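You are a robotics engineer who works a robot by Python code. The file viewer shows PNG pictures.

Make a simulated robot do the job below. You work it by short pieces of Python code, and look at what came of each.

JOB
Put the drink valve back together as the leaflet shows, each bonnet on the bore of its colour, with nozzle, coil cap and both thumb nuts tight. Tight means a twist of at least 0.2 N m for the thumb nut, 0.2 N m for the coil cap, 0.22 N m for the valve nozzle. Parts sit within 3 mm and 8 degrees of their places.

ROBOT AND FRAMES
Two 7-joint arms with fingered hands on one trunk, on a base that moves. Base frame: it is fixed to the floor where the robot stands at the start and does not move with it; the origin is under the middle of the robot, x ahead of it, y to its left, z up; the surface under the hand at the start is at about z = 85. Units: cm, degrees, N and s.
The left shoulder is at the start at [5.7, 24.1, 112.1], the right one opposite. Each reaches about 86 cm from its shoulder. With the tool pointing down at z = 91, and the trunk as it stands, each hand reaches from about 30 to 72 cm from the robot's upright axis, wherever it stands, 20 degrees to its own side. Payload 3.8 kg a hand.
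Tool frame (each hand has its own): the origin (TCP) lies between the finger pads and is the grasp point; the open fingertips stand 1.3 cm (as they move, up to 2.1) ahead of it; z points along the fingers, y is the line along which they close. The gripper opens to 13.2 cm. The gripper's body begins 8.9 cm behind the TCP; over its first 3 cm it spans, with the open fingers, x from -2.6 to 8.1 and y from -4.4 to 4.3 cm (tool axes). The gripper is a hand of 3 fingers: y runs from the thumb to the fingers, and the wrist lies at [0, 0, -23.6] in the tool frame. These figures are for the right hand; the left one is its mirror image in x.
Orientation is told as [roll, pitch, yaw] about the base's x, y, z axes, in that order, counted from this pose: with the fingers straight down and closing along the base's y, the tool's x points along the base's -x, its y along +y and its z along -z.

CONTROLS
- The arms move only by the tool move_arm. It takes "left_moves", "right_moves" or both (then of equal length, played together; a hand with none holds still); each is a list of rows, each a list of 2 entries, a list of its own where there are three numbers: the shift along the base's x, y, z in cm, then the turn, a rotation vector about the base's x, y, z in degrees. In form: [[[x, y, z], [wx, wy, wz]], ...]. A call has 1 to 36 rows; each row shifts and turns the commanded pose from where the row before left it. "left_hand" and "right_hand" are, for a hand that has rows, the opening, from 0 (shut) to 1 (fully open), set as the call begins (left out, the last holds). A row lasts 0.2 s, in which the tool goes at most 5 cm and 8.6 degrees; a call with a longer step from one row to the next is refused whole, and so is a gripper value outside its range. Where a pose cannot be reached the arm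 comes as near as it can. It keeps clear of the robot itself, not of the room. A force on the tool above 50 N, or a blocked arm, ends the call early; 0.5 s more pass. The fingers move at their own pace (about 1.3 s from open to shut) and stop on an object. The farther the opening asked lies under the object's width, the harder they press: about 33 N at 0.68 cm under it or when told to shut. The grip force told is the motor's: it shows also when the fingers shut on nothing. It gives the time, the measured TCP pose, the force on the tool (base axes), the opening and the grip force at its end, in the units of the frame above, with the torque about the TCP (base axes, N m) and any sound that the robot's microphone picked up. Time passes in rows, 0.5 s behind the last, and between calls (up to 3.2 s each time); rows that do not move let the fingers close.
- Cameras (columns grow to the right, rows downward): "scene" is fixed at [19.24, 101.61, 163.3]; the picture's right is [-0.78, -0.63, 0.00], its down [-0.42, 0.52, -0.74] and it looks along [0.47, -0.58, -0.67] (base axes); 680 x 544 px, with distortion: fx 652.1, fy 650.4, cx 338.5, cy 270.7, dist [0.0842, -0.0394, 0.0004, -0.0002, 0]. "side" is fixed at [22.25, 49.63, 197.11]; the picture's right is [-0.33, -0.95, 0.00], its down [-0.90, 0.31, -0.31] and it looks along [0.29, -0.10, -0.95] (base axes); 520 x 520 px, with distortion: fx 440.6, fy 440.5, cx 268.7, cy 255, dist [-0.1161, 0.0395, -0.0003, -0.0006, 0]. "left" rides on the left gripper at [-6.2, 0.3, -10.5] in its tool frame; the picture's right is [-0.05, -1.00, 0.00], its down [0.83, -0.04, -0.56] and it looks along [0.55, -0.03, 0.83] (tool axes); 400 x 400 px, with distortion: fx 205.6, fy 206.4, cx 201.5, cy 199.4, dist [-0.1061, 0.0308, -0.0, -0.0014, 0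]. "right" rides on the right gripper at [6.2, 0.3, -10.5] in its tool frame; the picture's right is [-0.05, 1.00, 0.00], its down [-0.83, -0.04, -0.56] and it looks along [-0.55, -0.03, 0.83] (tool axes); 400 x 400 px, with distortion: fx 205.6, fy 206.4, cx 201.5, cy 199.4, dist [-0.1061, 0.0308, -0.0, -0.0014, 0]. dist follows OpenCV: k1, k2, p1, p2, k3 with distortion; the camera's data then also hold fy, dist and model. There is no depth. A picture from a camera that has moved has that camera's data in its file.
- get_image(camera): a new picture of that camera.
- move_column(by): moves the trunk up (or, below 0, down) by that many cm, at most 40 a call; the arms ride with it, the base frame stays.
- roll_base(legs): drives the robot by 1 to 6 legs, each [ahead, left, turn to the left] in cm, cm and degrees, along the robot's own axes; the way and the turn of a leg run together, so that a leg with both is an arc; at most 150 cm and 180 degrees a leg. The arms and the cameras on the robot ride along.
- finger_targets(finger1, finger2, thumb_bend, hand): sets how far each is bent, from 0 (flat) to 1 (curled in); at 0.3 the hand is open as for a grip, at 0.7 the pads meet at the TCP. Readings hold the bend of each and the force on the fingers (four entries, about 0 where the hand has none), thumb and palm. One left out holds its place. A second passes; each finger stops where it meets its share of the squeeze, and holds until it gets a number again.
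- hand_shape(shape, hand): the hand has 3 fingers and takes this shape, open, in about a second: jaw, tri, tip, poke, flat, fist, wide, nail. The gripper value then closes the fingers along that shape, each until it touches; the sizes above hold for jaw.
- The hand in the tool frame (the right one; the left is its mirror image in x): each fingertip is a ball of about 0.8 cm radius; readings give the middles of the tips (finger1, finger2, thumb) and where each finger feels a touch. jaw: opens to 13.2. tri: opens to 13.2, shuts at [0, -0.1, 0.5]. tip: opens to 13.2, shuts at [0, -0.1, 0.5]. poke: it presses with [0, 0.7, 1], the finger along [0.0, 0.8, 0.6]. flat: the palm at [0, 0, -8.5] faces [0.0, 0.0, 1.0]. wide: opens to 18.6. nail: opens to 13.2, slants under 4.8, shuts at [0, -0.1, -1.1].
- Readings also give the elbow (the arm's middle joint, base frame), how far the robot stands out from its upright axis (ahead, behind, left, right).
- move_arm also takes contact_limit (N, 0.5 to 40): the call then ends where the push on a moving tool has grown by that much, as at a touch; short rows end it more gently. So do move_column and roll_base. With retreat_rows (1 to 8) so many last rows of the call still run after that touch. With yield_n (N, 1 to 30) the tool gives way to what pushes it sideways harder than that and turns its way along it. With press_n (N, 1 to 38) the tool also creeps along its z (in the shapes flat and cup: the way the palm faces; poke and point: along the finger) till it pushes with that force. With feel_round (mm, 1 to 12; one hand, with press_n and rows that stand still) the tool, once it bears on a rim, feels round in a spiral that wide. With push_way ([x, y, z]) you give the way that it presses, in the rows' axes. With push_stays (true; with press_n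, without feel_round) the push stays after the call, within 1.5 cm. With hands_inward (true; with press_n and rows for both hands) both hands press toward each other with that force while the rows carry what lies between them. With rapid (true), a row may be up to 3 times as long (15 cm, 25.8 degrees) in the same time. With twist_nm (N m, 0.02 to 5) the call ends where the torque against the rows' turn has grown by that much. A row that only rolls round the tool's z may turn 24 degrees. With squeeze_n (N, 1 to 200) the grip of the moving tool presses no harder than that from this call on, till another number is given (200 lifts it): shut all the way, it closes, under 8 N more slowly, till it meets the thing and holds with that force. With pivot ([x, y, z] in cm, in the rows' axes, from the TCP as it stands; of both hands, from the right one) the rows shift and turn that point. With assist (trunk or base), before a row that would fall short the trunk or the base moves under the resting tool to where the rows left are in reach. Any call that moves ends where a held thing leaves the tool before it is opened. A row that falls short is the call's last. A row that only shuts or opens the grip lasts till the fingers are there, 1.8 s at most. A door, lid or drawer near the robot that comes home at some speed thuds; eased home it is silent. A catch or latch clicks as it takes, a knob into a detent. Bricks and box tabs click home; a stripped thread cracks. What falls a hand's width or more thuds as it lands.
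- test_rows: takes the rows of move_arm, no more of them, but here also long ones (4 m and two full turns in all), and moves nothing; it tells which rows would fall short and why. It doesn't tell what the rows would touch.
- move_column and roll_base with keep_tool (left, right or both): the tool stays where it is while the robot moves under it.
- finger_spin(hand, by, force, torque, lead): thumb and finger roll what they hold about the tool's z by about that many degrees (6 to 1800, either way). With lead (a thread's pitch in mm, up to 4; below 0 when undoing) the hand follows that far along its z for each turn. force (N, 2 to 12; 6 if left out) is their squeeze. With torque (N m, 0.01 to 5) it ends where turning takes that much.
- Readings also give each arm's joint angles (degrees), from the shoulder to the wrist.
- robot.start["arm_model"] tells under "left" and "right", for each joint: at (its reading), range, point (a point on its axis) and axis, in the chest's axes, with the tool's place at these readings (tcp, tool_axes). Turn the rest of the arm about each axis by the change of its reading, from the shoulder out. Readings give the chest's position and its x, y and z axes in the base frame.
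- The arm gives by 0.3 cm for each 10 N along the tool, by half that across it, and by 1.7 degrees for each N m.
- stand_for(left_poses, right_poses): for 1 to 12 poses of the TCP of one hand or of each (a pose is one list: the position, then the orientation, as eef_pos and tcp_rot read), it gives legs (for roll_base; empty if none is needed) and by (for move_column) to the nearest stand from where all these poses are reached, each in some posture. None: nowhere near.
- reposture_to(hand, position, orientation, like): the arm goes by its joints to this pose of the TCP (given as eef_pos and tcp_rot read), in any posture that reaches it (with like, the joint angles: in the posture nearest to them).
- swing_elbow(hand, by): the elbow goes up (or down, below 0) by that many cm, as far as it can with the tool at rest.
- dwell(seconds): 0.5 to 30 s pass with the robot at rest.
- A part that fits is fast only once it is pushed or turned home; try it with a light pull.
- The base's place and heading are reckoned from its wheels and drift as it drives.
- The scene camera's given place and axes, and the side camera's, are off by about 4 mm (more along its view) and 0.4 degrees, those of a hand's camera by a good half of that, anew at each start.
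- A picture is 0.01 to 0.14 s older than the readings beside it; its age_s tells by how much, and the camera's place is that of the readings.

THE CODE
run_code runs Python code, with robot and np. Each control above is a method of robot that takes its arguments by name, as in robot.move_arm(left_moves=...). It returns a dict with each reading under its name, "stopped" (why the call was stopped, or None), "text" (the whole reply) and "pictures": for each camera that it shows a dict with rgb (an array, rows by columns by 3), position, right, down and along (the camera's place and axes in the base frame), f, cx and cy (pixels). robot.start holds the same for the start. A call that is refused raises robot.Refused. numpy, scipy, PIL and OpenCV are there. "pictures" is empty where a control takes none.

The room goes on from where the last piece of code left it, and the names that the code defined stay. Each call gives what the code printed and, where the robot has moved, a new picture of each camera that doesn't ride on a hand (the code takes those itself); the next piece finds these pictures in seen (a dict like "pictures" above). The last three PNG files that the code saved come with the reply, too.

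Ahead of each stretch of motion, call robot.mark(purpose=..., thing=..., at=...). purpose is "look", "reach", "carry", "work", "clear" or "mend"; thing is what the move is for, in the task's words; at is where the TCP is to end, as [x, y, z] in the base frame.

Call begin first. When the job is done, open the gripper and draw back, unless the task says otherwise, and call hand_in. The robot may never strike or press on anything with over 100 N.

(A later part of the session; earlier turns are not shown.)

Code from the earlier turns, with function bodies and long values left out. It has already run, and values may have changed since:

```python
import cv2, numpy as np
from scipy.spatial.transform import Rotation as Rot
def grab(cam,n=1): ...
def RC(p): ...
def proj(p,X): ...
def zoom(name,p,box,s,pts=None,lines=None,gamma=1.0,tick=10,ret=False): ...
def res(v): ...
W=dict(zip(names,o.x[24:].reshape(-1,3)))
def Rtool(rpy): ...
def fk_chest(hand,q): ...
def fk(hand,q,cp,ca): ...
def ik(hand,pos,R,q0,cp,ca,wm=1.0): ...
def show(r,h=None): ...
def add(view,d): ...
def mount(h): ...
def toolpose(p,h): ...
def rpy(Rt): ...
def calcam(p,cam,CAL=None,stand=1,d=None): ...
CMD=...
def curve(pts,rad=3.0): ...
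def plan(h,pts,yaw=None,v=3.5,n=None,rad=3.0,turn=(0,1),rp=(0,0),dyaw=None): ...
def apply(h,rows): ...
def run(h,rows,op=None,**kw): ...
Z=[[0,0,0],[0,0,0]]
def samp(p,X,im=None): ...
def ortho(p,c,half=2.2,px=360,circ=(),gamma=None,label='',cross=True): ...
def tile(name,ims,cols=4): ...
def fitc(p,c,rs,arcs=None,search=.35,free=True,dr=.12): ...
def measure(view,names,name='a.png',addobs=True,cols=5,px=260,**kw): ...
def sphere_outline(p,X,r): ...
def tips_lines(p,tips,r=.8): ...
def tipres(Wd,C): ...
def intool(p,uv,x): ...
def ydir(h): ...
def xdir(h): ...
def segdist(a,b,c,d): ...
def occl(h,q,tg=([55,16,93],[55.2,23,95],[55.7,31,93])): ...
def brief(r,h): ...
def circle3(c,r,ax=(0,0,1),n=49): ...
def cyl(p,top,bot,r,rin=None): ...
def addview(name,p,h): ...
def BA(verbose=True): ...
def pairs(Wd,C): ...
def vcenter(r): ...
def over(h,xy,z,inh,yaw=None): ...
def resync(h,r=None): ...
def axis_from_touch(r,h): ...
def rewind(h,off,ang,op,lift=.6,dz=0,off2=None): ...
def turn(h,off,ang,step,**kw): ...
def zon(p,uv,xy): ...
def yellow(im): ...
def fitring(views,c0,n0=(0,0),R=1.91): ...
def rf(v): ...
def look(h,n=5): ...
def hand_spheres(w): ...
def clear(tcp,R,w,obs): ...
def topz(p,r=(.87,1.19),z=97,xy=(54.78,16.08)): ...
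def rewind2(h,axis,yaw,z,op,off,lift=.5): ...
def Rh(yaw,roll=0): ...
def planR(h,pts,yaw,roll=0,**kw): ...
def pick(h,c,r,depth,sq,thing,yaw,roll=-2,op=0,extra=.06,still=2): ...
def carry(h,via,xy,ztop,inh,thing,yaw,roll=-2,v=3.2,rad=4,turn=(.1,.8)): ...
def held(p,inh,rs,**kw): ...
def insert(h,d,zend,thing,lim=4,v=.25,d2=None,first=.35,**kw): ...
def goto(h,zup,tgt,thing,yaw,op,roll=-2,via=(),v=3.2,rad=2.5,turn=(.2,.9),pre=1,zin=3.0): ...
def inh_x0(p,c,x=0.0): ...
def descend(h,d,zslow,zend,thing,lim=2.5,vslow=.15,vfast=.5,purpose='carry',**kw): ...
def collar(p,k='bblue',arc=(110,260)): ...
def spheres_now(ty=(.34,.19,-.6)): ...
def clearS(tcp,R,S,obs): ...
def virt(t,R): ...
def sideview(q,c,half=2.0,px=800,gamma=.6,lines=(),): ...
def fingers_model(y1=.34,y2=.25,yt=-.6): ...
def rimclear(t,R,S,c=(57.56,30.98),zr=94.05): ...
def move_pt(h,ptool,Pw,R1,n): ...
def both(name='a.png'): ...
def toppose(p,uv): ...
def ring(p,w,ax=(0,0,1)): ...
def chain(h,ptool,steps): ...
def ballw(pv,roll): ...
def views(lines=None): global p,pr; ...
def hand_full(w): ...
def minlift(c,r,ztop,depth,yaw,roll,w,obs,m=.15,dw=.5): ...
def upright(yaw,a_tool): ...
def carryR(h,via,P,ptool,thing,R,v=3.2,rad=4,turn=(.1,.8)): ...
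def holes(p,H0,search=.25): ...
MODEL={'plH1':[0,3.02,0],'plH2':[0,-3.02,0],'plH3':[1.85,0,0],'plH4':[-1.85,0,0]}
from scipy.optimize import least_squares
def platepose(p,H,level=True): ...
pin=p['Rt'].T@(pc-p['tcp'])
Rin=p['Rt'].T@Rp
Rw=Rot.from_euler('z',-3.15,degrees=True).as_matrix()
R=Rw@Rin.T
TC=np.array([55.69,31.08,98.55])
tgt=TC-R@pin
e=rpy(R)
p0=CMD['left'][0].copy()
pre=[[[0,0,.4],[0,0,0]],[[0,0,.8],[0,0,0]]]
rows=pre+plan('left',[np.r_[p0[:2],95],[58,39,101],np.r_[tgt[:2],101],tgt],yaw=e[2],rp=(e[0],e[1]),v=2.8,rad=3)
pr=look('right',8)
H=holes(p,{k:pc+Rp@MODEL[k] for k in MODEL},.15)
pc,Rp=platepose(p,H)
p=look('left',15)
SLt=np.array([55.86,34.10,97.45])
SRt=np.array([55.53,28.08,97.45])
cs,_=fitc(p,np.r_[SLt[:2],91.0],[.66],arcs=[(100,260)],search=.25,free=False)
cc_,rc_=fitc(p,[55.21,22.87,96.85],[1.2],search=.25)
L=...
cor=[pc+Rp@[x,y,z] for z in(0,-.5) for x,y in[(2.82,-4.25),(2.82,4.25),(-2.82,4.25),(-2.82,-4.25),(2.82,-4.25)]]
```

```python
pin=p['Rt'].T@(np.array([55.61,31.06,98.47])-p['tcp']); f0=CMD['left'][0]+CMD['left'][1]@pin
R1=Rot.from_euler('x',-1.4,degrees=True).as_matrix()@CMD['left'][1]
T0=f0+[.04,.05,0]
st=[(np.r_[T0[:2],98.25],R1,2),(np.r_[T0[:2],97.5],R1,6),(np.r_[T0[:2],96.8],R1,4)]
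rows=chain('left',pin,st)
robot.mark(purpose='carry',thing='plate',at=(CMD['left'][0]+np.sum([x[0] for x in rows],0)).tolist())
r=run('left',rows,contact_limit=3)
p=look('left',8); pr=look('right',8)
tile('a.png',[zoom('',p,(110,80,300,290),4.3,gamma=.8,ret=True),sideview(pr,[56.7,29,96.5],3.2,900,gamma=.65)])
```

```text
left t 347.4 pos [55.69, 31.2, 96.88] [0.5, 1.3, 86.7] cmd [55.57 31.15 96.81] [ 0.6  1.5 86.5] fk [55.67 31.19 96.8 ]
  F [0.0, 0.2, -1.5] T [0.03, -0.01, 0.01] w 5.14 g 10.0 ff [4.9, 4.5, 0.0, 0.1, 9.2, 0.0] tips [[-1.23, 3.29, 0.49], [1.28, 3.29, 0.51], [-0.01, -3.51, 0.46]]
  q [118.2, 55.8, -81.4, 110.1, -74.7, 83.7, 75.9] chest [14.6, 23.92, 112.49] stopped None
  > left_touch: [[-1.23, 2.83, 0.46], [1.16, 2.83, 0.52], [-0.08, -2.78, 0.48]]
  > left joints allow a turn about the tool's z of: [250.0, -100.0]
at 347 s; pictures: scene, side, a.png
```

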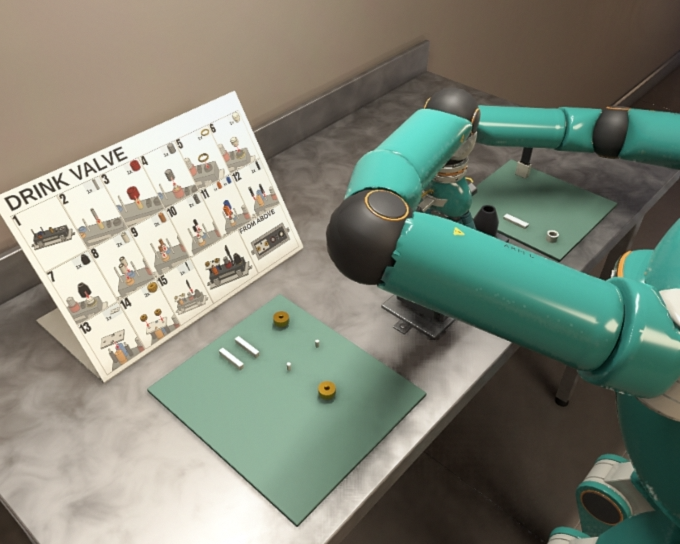

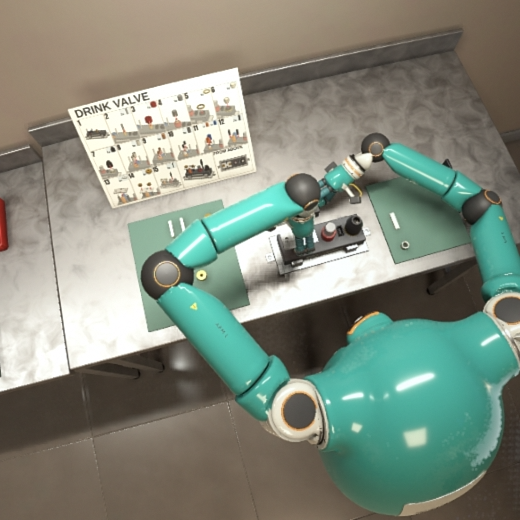

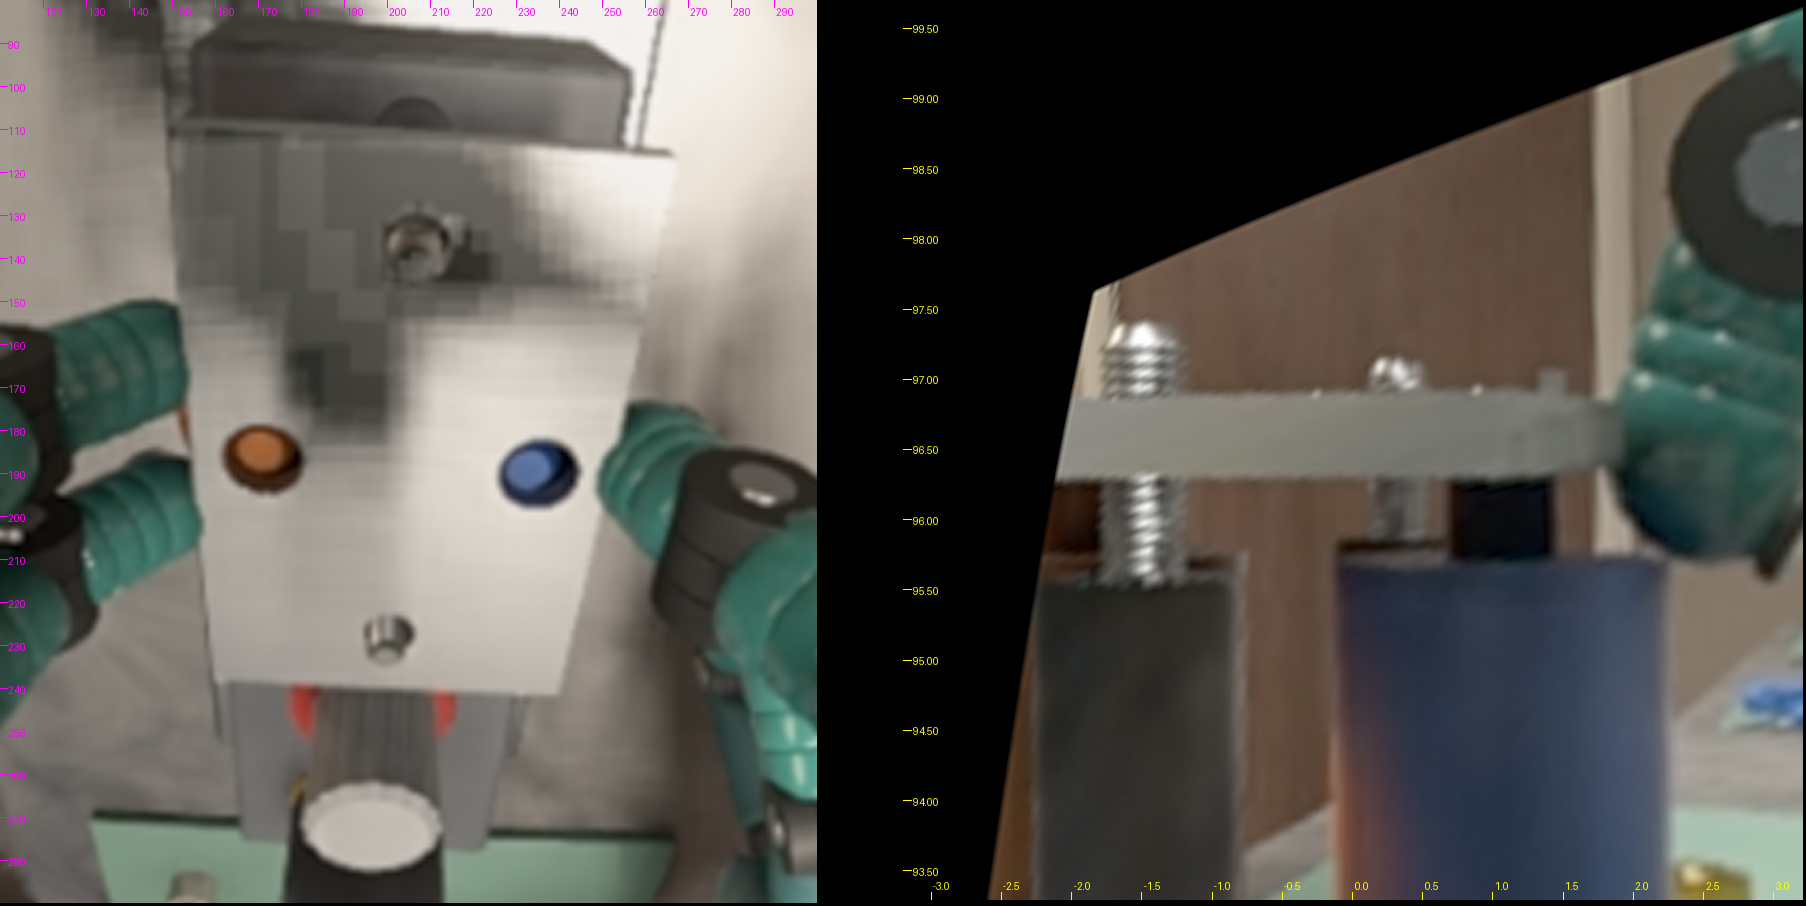

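```python
robot.mark(purpose='clear',thing='plate',at=CMD['left'][0].tolist())
r=robot.hand_shape(shape='tip',hand='left'); brief(r,'left')
p=look('left',10); pr=look('right',8)
pc=np.array([55.68,31.1,96.05]); H=holes(p,{k:pc+Rw@MODEL[k] for k in MODEL},.15)
tile('a.png',[zoom('',p,(120,90,290,260),5.3,gamma=.8,ret=True),sideview(pr,[56.7,29,96.0],3.2,900,gamma=.65)])
```

```text
left t 348.3 pos [55.69, 31.19, 96.88] [0.5, 1.4, 86.7] cmd [55.63 31.21 96.88] [ 0.6  1.4 86.7] fk [55.69 31.15 96.81]
  F [0.5, 0.1, 0.3] T [-0.02, 0.0, -0.03] w 13.0 g 0.0 ff [0.0, 0.0, 0.0, 0.1, 0.1, 0.0] tips [[-1.17, 6.97, 0.63], [1.17, 7.18, 0.56], [0.01, -7.2, 0.56]]
  q [118.2, 55.8, -81.4, 110.1, -74.7, 83.6, 75.9] chest [14.6, 23.92, 112.49] stopped None
{'plH1': array([55.91, 34.07, 96.05]), 'plH2': array([55.43, 27.98, 96.05]), 'plH3': array([57.52, 30.84, 96.05]), 'plH4': array([53.77, 31.11, 96.05])} spacing 6.106 3.767
at 348 s; pictures: scene, side, a.png
```

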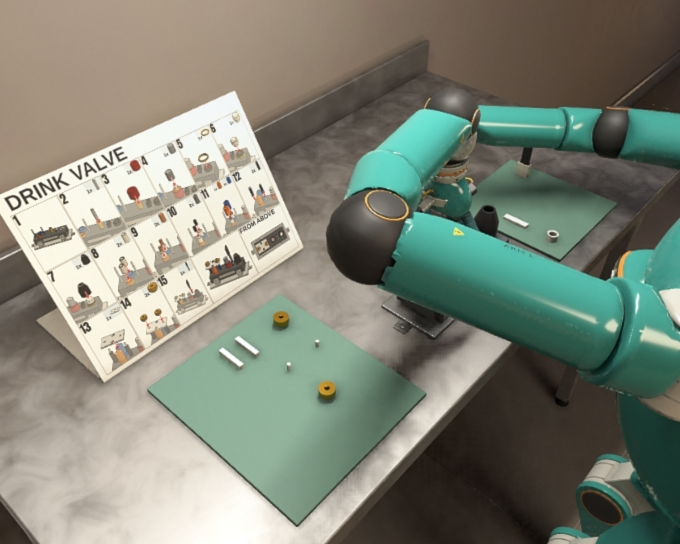

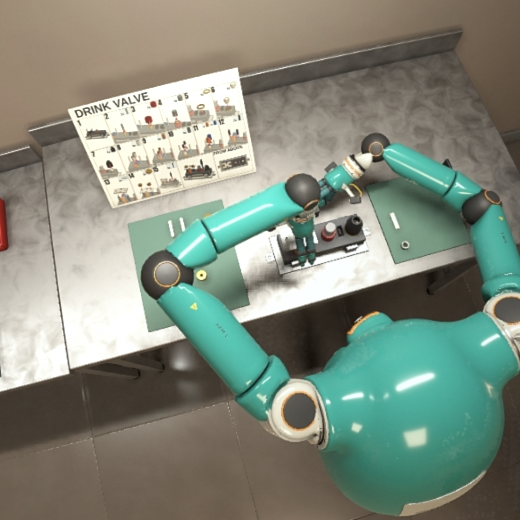

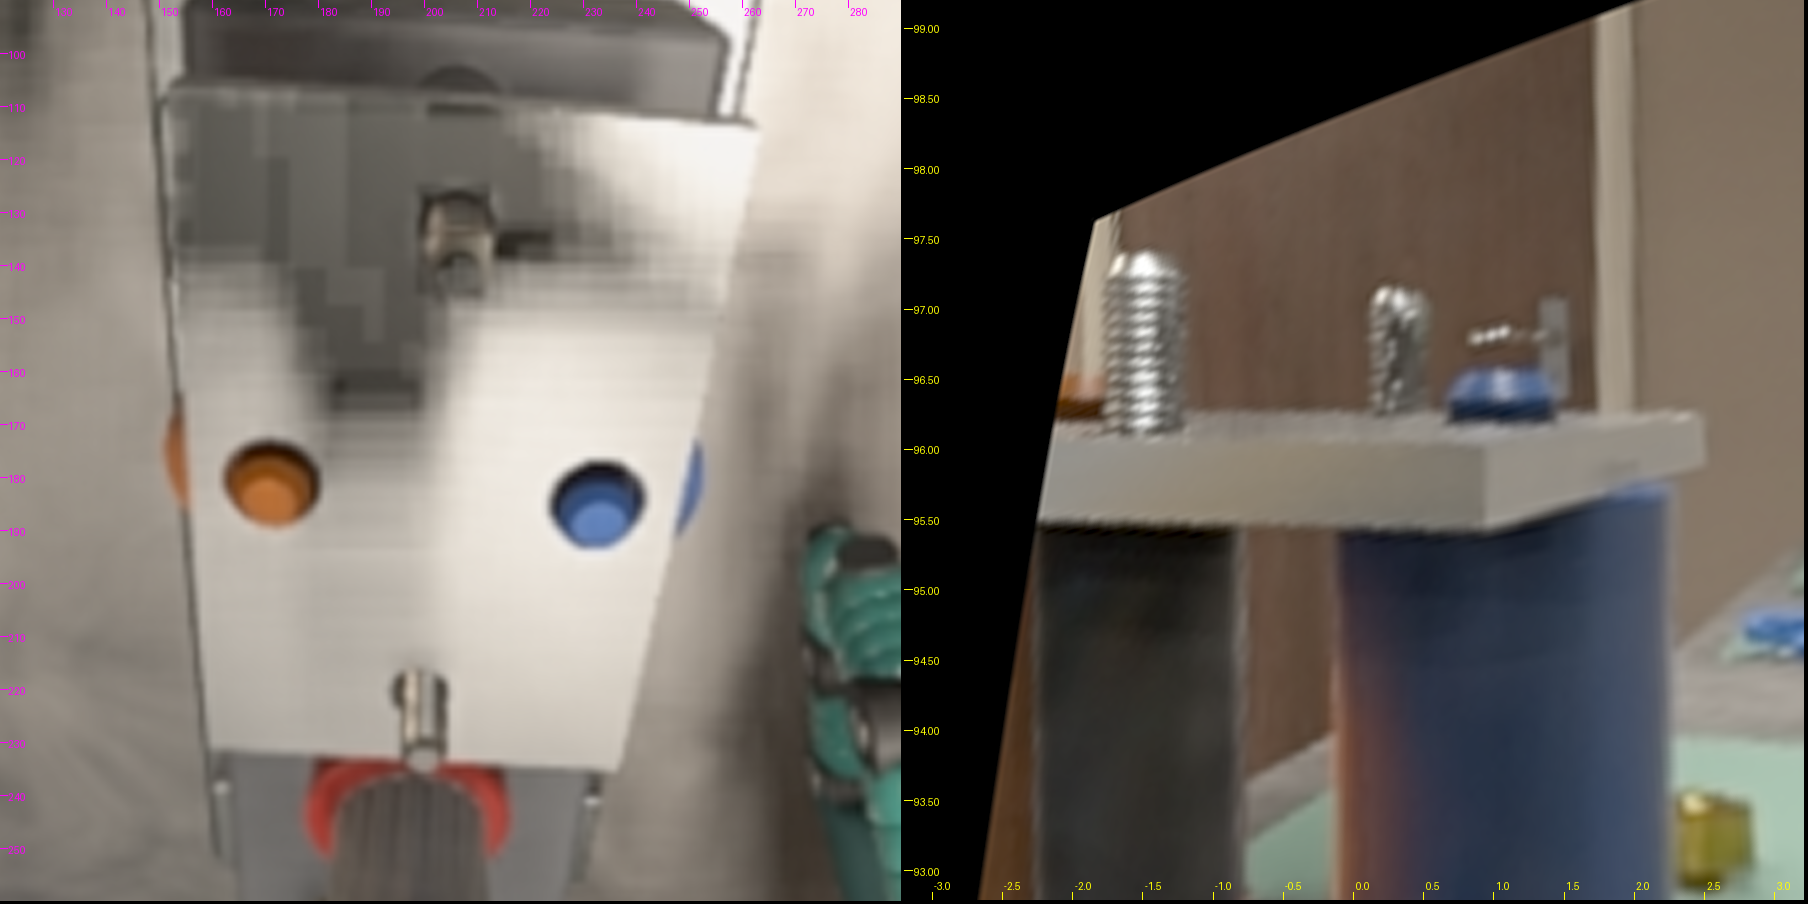

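```python
R=Rh(170,-1)
r=goto('left',101.5,np.r_[W['nutB'][:2],90.8]-R@[0,.17,0],'thumb nut',170,3.6,roll=-1,via=[[56,42,100.5]],zin=3.5,pre=0,turn=(.15,.9),v=3.0)
p=look('left',8); sc=calcam(grab('scene',6),'scene')
c,rs=fitc(p,W['nutB'],[.32,1.24],search=.25); print(c,rs)
u=proj(sc,[[55.7,31,94]])[0]
tile('a.png',[zoom('',p,(160,120,245,205),8,gamma=.7,ret=True,lines=cyl(p,c,86.27,1.24)),zoom('',sc,(u[0]-40,u[1]-40,u[0]+40,u[1]+40),8.5,gamma=.8,ret=True)])
```

```text
left t 351.9 pos [56.77, 56.99, 90.73] [1.0, -0.1, 169.9] cmd [56.77 57.08 90.8 ] [  1.   0. 170.] fk [56.91 57.   90.75]
  F [0.1, -0.6, 0.7] T [0.0, 0.01, 0.01] w 3.54 g 0.1 ff [0.0, 0.0, 0.0, 0.1, 0.0, 0.0] tips [[-1.22, 2.57, 0.53], [1.29, 2.52, 0.49], [0.05, -2.69, 0.48]]
  q [106.8, 91.4, -90.8, 113.6, -79.5, 75.5, 123.4] chest [14.7, 23.93, 112.67] stopped None
  > left joints allow a turn about the tool's z of: [290.0, -50.0]
[56.675 56.951 87.42 ] [0.328 1.246]
at 352 s; pictures: scene, side, a.png
```

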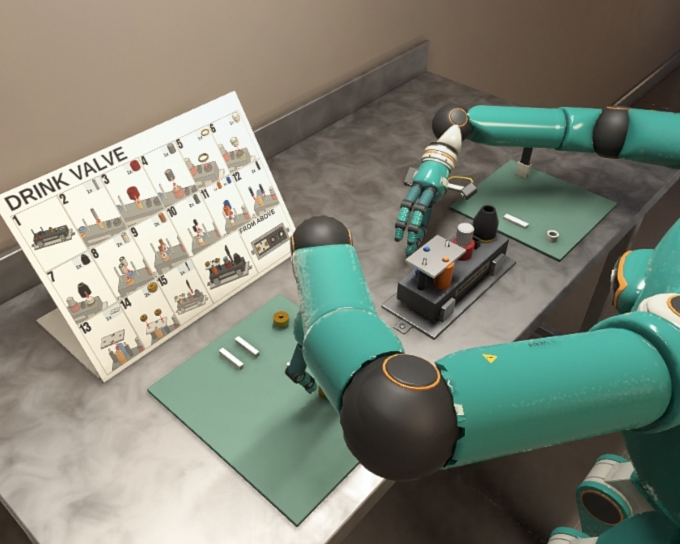

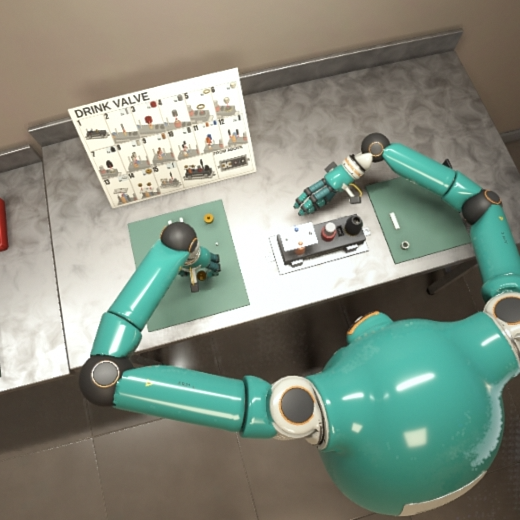

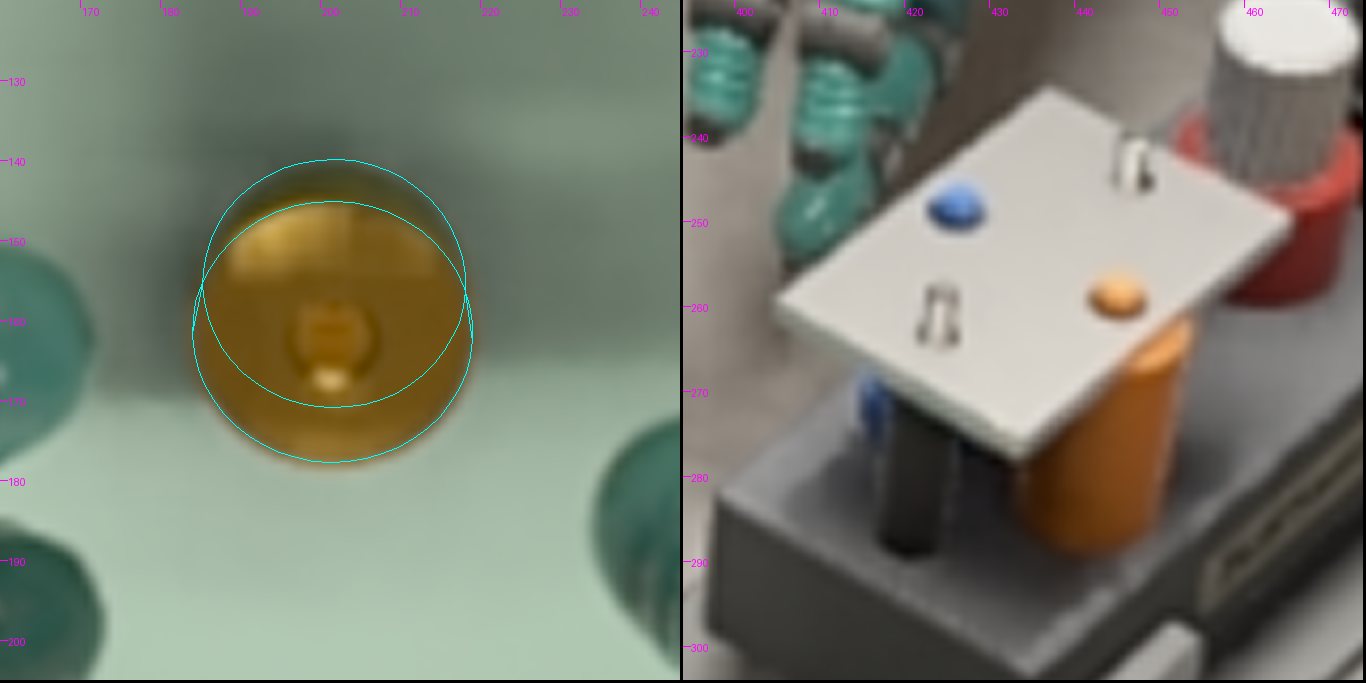

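```python
r=pick('left',c,1.245,.45,7,'thumb nut',170,roll=-1,extra=-.02,still=3)
p=look('left',8); c,inh=held(p,p['Rt'].T@(c-p['tcp']),[.33,1.24],search=.25); print(axis_from_touch(r,'left'))
tile('a.png',[zoom('',p,(155,140,245,225),8,gamma=.7,ret=True,lines=cyl(p,c,86.27,1.24))])
```

```text
left t 353.0 pos [56.57, 57.1, 87.33] [0.9, -0.1, 169.8] cmd [56.71 57.14 87.42] [  1.   0. 170.] fk [56.87 57.15 87.42]
  F [0.5, -0.4, -0.3] T [0.02, 0.0, -0.02] w 3.54 g 0.0 ff [0.0, 0.1, 0.0, 0.1, 0.0, 0.1] tips [[-1.22, 2.57, 0.53], [1.29, 2.52, 0.49], [0.05, -2.69, 0.48]]
  q [103.0, 90.1, -92.0, 113.5, -82.6, 71.3, 124.1] chest [14.71, 23.93, 112.66] stopped None
  > left joints allow a turn about the tool's z of: [290.0, -40.0]
left t 354.7 pos [56.57, 57.1, 87.35] [0.9, -0.1, 169.9] cmd [56.71 57.14 87.42] [  1.   0. 170.] fk [56.87 57.15 87.43]
  F [0.6, -0.4, -0.6] T [0.0, -0.05, 0.03] w 2.06 g 4.9 ff [1.7, 2.0, 0.0, 0.1, 3.6, 0.1] tips [[-1.17, 1.63, 0.45], [1.22, 1.79, 0.5], [0.02, -1.78, 0.2]]
  q [103.0, 90.1, -92.0, 113.5, -82.6, 71.3, 124.1] chest [14.71, 23.93, 112.67] stopped None
  > left_mean force: [0.07, 0.02, 0.1]
  > left_touch: [[-0.63, 1.23, 0.5], [0.76, 1.33, 0.5], [0.13, -1.01, 0.4]]
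  > right_mean force: [-0.05, -0.12, 0.03]
  > left joints allow a turn about the tool's z of: [290.0, -40.0]
held top [56.78 56.87 87.42] [0.35 1.27] in hand [0.13 0.23 0.01]
[0.14  0.242]
at 355 s; pictures: scene, side, a.png
```

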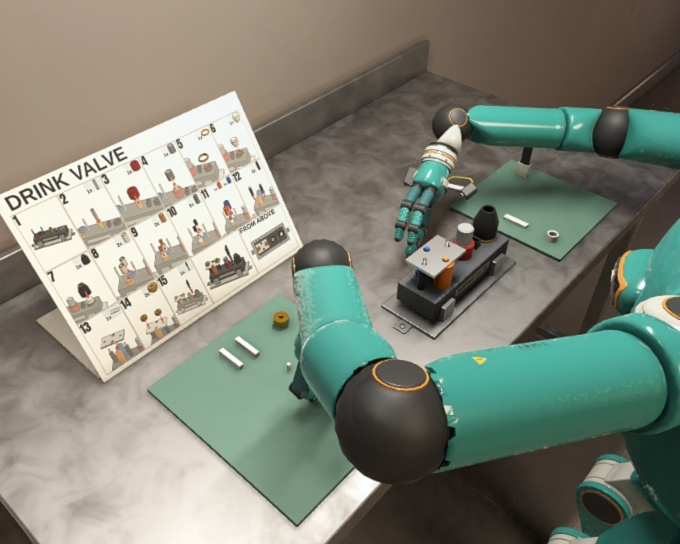

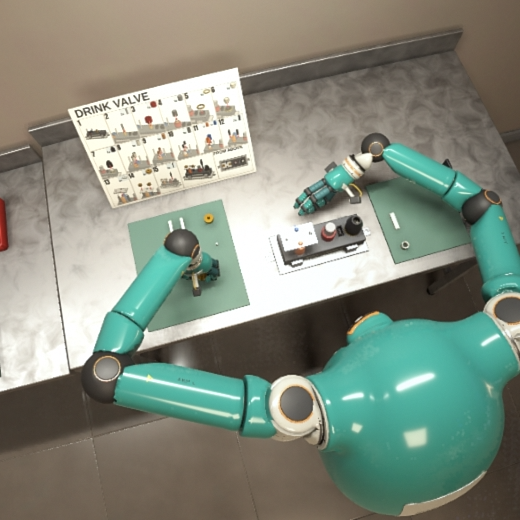

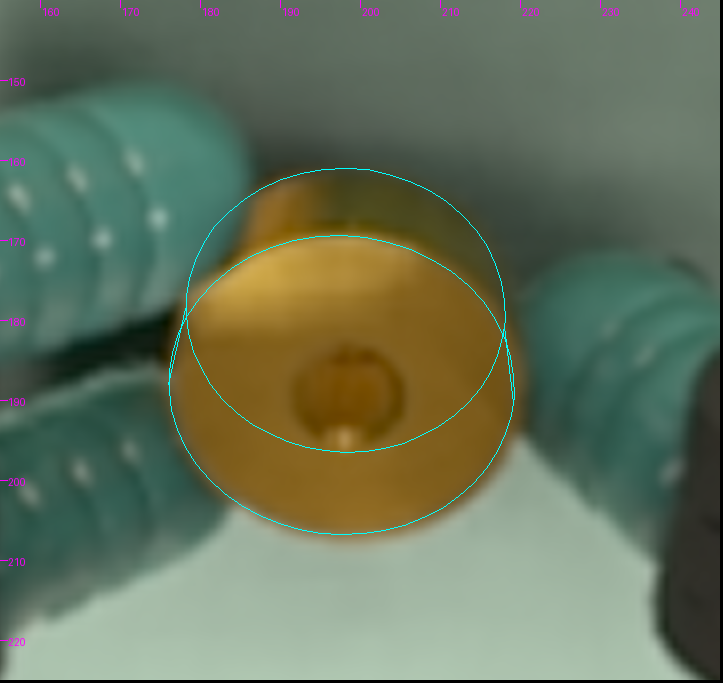

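```python
inh=inh_x0(p,c,.08); print(inh)
r=carry('left',[94,[56,42,101.5],101.5],[55.85,34.1],99.6,inh,'thumb nut',170,roll=-1,rad=3)
p=look('left',10); pr=look('right',10)
c,i2=held(p,inh,[.34,1.25],search=.2); inh=inh_x0(p,c,.08); c=p['tcp']+p['Rt']@inh; print(inh,c,axis_from_touch(r,'left'))
PLC=np.array([55.67,31.07,96.1])
def plate_lines(p,pc,yaw=-3.4):
    Rz=Rot.from_euler('z',yaw,degrees=True).as_matrix()
    return [proj(p,[pc+Rz@[x,y,0] for x,y in[(2.82,-4.25),(2.82,4.25),(-2.82,4.25),(-2.82,-4.25),(2.82,-4.25)]])]+[proj(p,circle3(pc+Rz@MODEL[k],.35 if k<'plH3' else .52)) for k in MODEL]
tile('a.png',[zoom('',p,(90,100,250,230),6,gamma=.7,ret=True,lines=cyl(p,c,c[2]-1.15,1.25)+plate_lines(p,PLC)+[proj(p,circle3([55.53,28.08,97.4],.25))]),sideview(pr,[55.85,34.1,97.8],2.2,780,gamma=.6)])
```

```text
[ 0.08   0.232 -0.078]
left t 357.5 pos [55.89, 34.39, 99.49] [1.0, 0.2, 170.4] cmd [55.81 34.34 99.52] [  1.   0. 170.] fk [55.93 34.46 99.48]
  F [0.0, 0.2, -0.2] T [-0.01, -0.03, 0.01] w 1.97 g 5.2 ff [1.8, 2.1, 0.1, 0.0, 3.6, 0.1] tips [[-1.17, 1.63, 0.45], [1.22, 1.79, 0.5], [-0.01, -1.79, 0.41]]
  q [124.8, 62.1, -86.4, 111.8, -70.1, 82.6, 155.2] chest [14.73, 23.99, 112.46] stopped None
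  > left_touch: [[-0.76, 1.19, 0.44], [0.79, 1.34, 0.51], [0.15, -1.15, 0.44]]
  > left joints allow a turn about the tool's z of: [330.0, -20.0]
held top [55.83 34.22 99.65] [0.3  1.24] in hand [ 0.07  0.16 -0.08]
[ 0.08   0.164 -0.056] [55.848 34.215 99.623] [0.12  0.185]
at 358 s; pictures: scene, side, a.png
```

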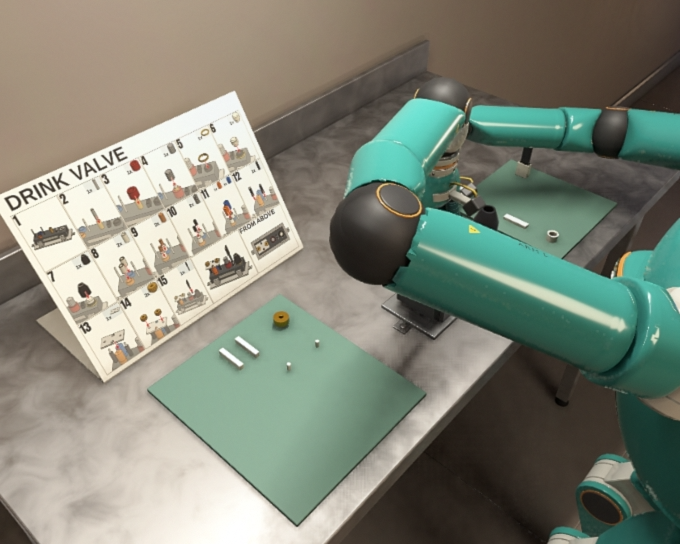

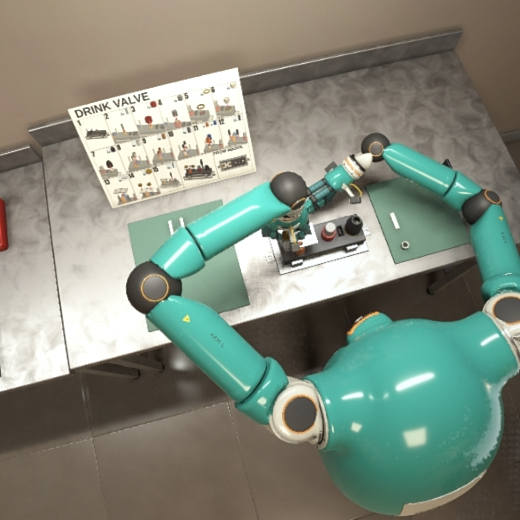

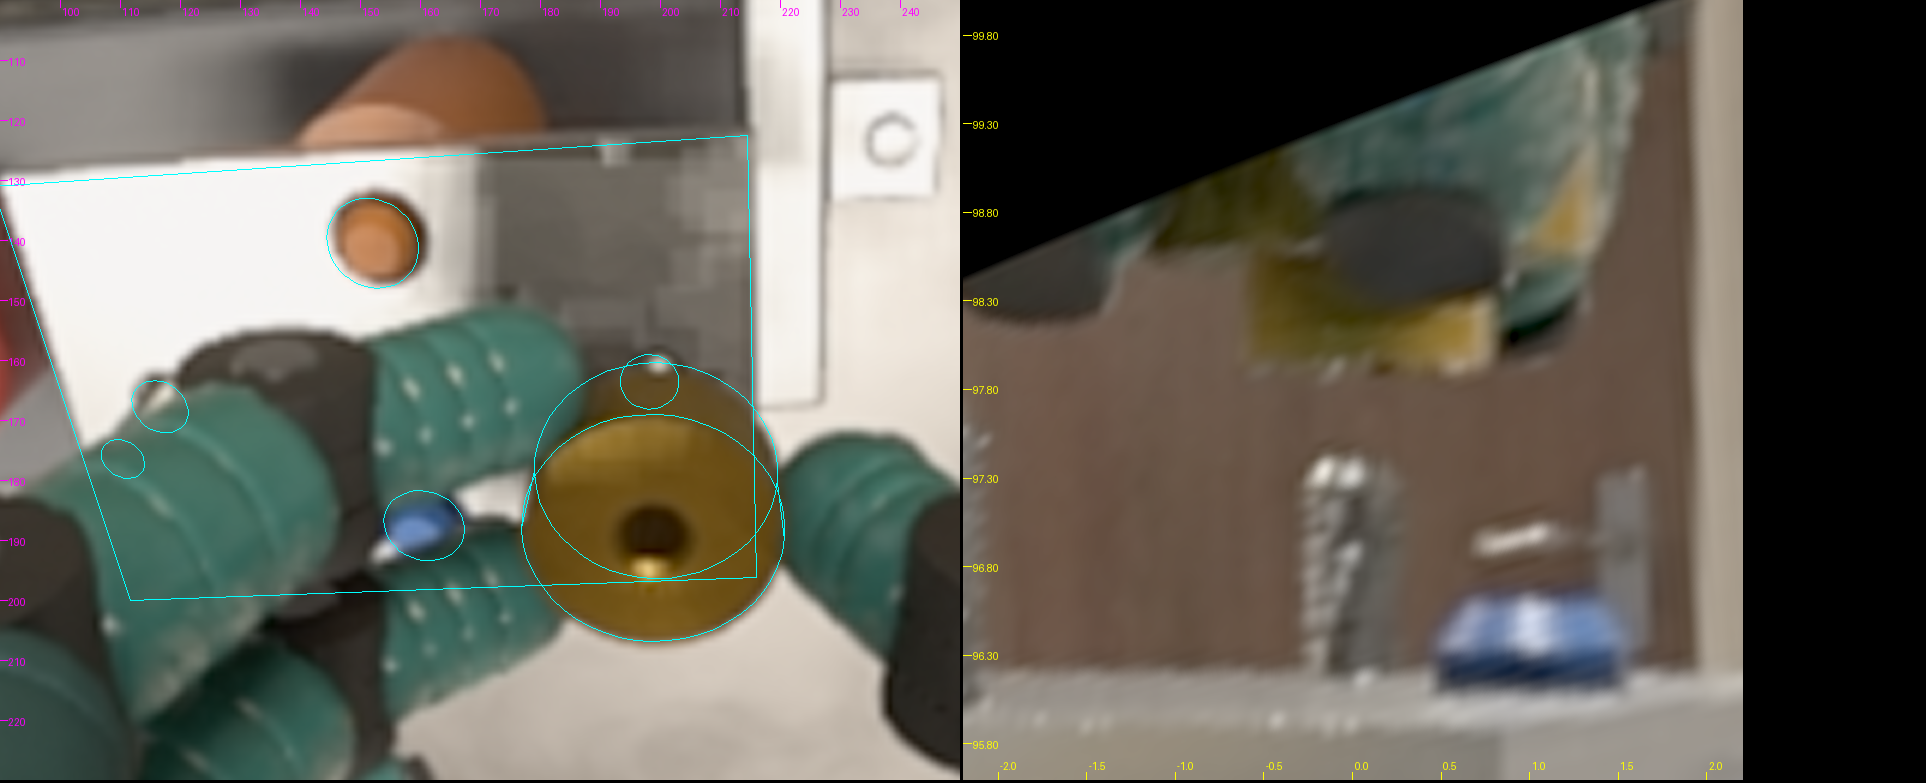

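```python
p0=CMD['left'][0].copy()
rows=[[[-.045,-.02,-.12],[0,0,0]]]*2+[[[0,0,-.13],[0,0,0]]]*12
robot.mark(purpose='carry',thing='thumb nut',at=(p0+[-.09,-.04,-1]).tolist())
r=run('left',rows,contact_limit=3,op=0,squeeze_n=12)
p=look('left',8); pr=look('right',10); c,i2=held(p,inh,[.34,1.25],search=.2)
tile('a.png',[zoom('',p,(130,110,250,230),6,gamma=.7,ret=True),sideview(pr,[55.85,34.1,97.6],2.2,780,gamma=.6)])
```

```text
left t 360.7 pos [55.89, 34.29, 98.11] [1.0, 0.3, 170.4] cmd [55.71 34.35 97.76] [  1.    0.2 170.4] fk [55.87 34.34 98.16]
  F [0.2, 0.6, 0.8] T [0.02, 0.0, 0.01] w 1.94 g 11.6 ff [4.4, 5.7, 0.0, 0.0, 9.3, 0.0] tips [[-1.2, 1.59, 0.55], [1.21, 1.71, 0.54], [0.03, -1.73, 0.37]]
  q [123.5, 61.8, -86.9, 112.6, -71.6, 81.2, 155.7] chest [14.72, 23.98, 112.46] stopped stopped in row 13 (left hand): the force on the tool changed by as much as was asked; the commanded pose now lies on the row's line, as far along as the tool got
  > left_touch: [[-0.69, 1.21, 0.45], [0.76, 1.31, 0.55], [0.09, -1.08, 0.41]]
  > left joints allow a turn about the tool's z of: [330.0, -20.0]
  > stopped in row 13 (left hand): the force on the tool changed by as much as was asked; the commanded pose now lies on the row's line, as far along as the tool got
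held top [55.89 34.18 98.24] [0.31 1.25] in hand [ 0.13  0.15 -0.06]
at 361 s; pictures: scene, side, a.png
```

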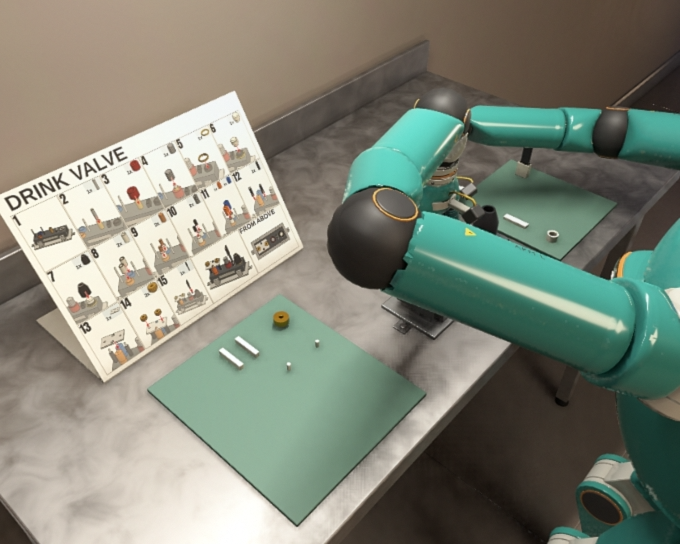

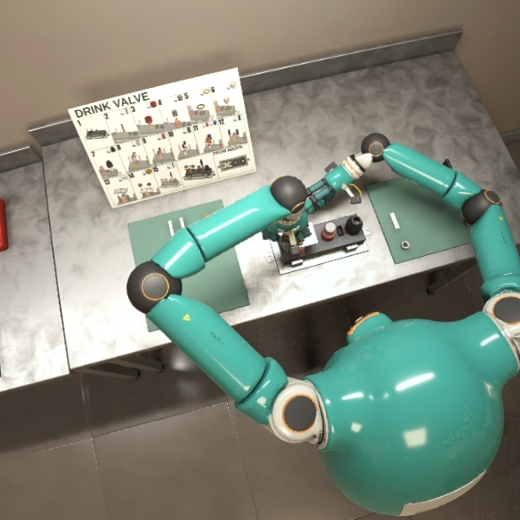

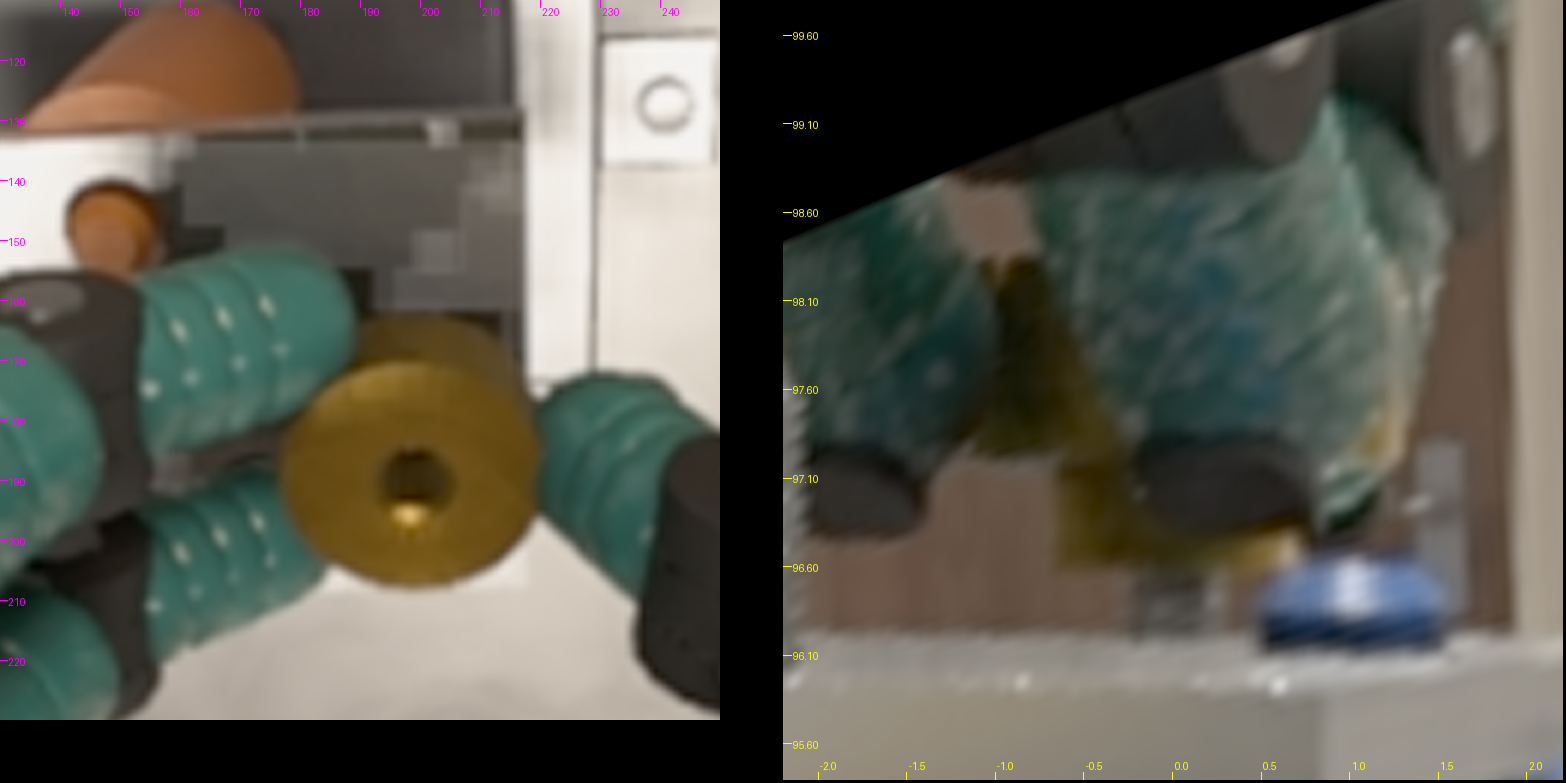

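```python
robot.mark(purpose='work',thing='thumb nut',at=CMD['left'][0].tolist())
r=turn('left',(.1,.17),306,8.5,op=0,squeeze_n=12,press_n=3,twist_nm=0.12)
def nutviews(S=(55.85,34.1),name='a.png'):
    global p,pr
    p=look('left',6); pr=look('right',10); print('tcp',p['tcp'].round(2),rpy(p['Rt']).round(1))
    tile(name,[zoom('',p,(140,120,260,240),5.5,gamma=.7,ret=True),sideview(pr,[S[0],S[1],97.2],2.0,660,gamma=.6)])
nutviews()
```

```text
left t 368.3 pos [55.64, 34.16, 97.98] [1.2, 0.2, -136.0] cmd [55.79 34.35 98.18] [   0.9    0.3 -135.6] fk [55.69 34.21 98.05]
  F [-2.4, -1.3, 1.1] T [0.01, 0.01, 0.0] w 1.95 g 12.0 ff [6.5, 7.1, 0.0, 0.1, 10.8, 0.0] tips [[-1.2, 1.58, 0.45], [1.21, 1.71, 0.54], [0.03, -1.73, 0.37]]
  q [102.8, 56.4, -59.5, 113.1, -82.4, 99.4, -145.4] chest [14.69, 23.96, 112.46] stopped None
  > left_touch: [[-0.74, 1.14, 0.35], [0.76, 1.27, 0.53], [0.07, -0.97, 0.32]]
  > left joints allow a turn about the tool's z of: [20.0, -320.0]
tcp [55.61 34.19 98.01] [   1.1    0.2 -136. ]
at 368 s; pictures: scene, side, a.png
```

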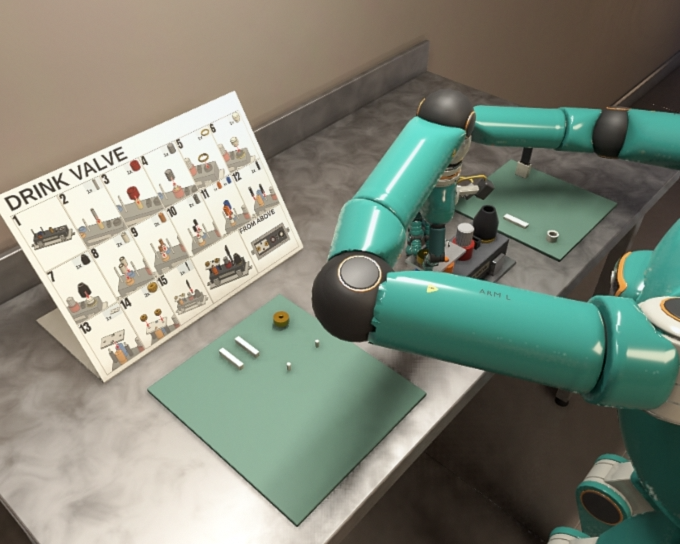

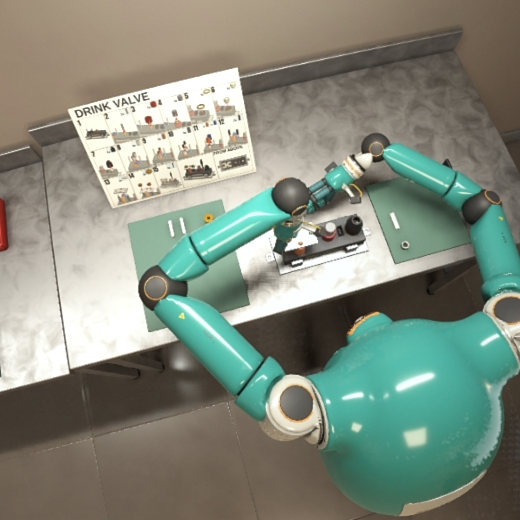

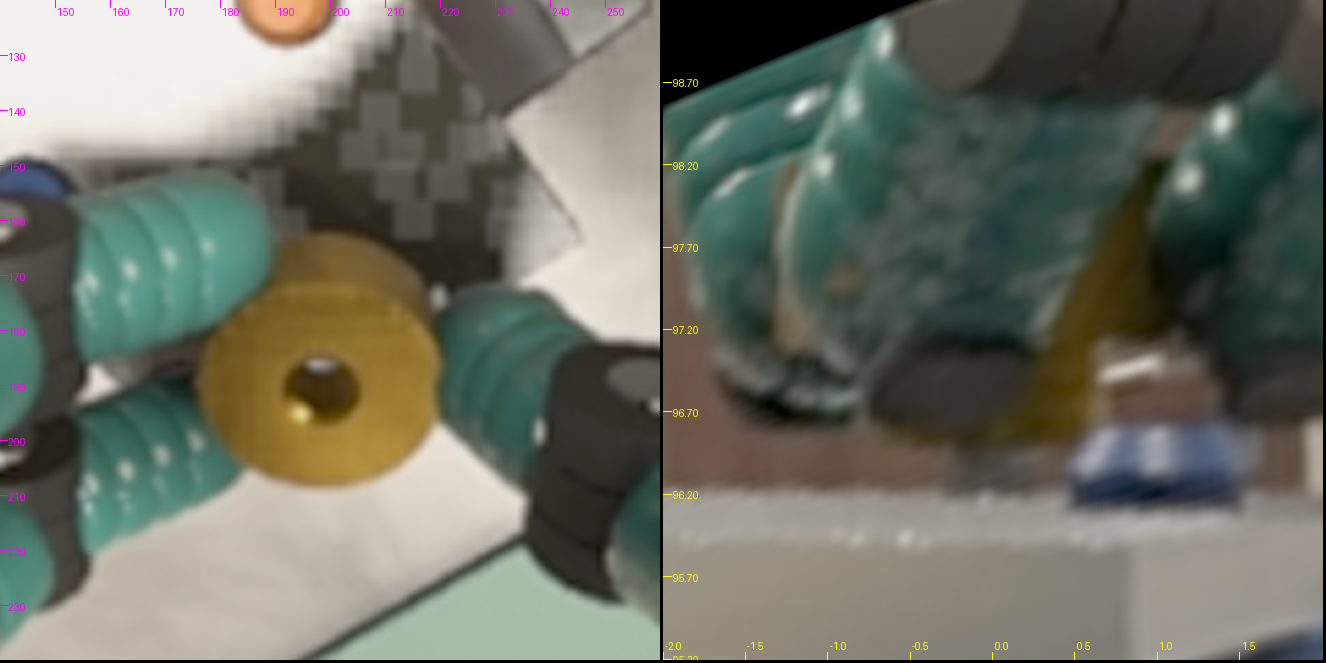

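```python
OBN={'no':(53.80,31.17,.42,96.55),'nb':(57.52,30.95,.42,96.55),'cap':(55.21,22.87,1.4,96.85)}
def sweep(ax,z,w,obs): return min(min(clearS(np.r_[ax,z],Rh(y),hand_full(w),obs).values()) for y in range(0,360,10))
AXL=np.array([55.84,34.15])
print([(z,w,sweep(AXL,z,w,OBN)) for z in(98.0,97.85) for w in(2.0,2.8)])
def rewind3(h,ax,z,yaw,op,lift=0):
    p0,R=CMD[h]; y0=rpy(R)[2]; ang=(yaw-y0)%360
    R1=Rtool([0,0,y0+8]); n=int(np.ceil((ang-8-(8 if lift else 0))/23.8))
    rows=[Z,[(np.r_[ax,z+lift]-p0).tolist(),np.degrees(Rot.from_matrix(R1@R.T).as_rotvec()).tolist()]]+[[[0,0,0],[0,0,(ang-8-(8 if lift else 0))/n]]]*n
    if lift: rows+=[[[0,0,-lift],[0,0,8]]]
    return run(h,rows,op=op)
def stroke(h,ang=309,sq=9,tw=.1,press=2,step=23.8):
    n=int(np.ceil(ang/step)); return run(h,[Z]+[[[0,0,0],[0,0,-ang/n]]]*n,op=0,squeeze_n=sq,press_n=press,twist_nm=tw)
r=rewind3('left',AXL,98.0,173,2.8)
r=stroke('left')
nutviews()
```

```text
[(98.0, 2.0, 0.45), (98.0, 2.8, 0.21), (97.85, 2.0, 0.37), (97.85, 2.8, 0.11)]
left t 372.4 pos [55.93, 34.25, 97.87] [-0.3, 0.0, 173.3] cmd [55.84 34.15 98.  ] [  0.   0. 173.] fk [55.96 34.26 97.9 ]
  F [0.2, -0.3, 1.1] T [0.0, 0.02, -0.03] w 2.97 g 0.1 ff [0.0, 0.0, 0.0, 0.1, 0.1, 0.0] tips [[-1.21, 2.06, 0.58], [1.14, 2.2, 0.49], [0.0, -2.38, 0.36]]
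  q [117.0, 59.9, -78.6, 111.9, -75.2, 87.6, 160.8] chest [14.73, 23.98, 112.46] stopped None
  > left joints allow a turn about the tool's z of: [330.0, -10.0]
left t 377.5 pos [55.99, 34.16, 97.73] [0.1, -0.2, -135.6] cmd [55.84 34.15 98.  ] [   0.    0. -136.] fk [55.86 34.21 97.72]
  F [-2.0, -1.5, 1.3] T [-0.04, 0.0, 0.0] w 1.84 g 9.0 ff [4.5, 3.7, 0.0, 0.0, 8.0, 0.0] tips [[-1.2, 1.56, 0.49], [1.23, 1.46, 0.57], [-0.02, -1.85, 0.38]]
  q [100.1, 54.4, -56.3, 111.7, -83.6, 102.6, -145.4] chest [14.7, 23.96, 112.45] stopped None
  > left_touch: [[-0.83, 1.14, 0.56], [0.83, 1.02, 0.57], [0.01, -1.12, 0.41]]
  > left joints allow a turn about the tool's z of: [20.0, -320.0]
tcp [55.85 34.21 97.78] [   0.1   -0.1 -135.6]
at 377 s; pictures: scene, side, a.png
```

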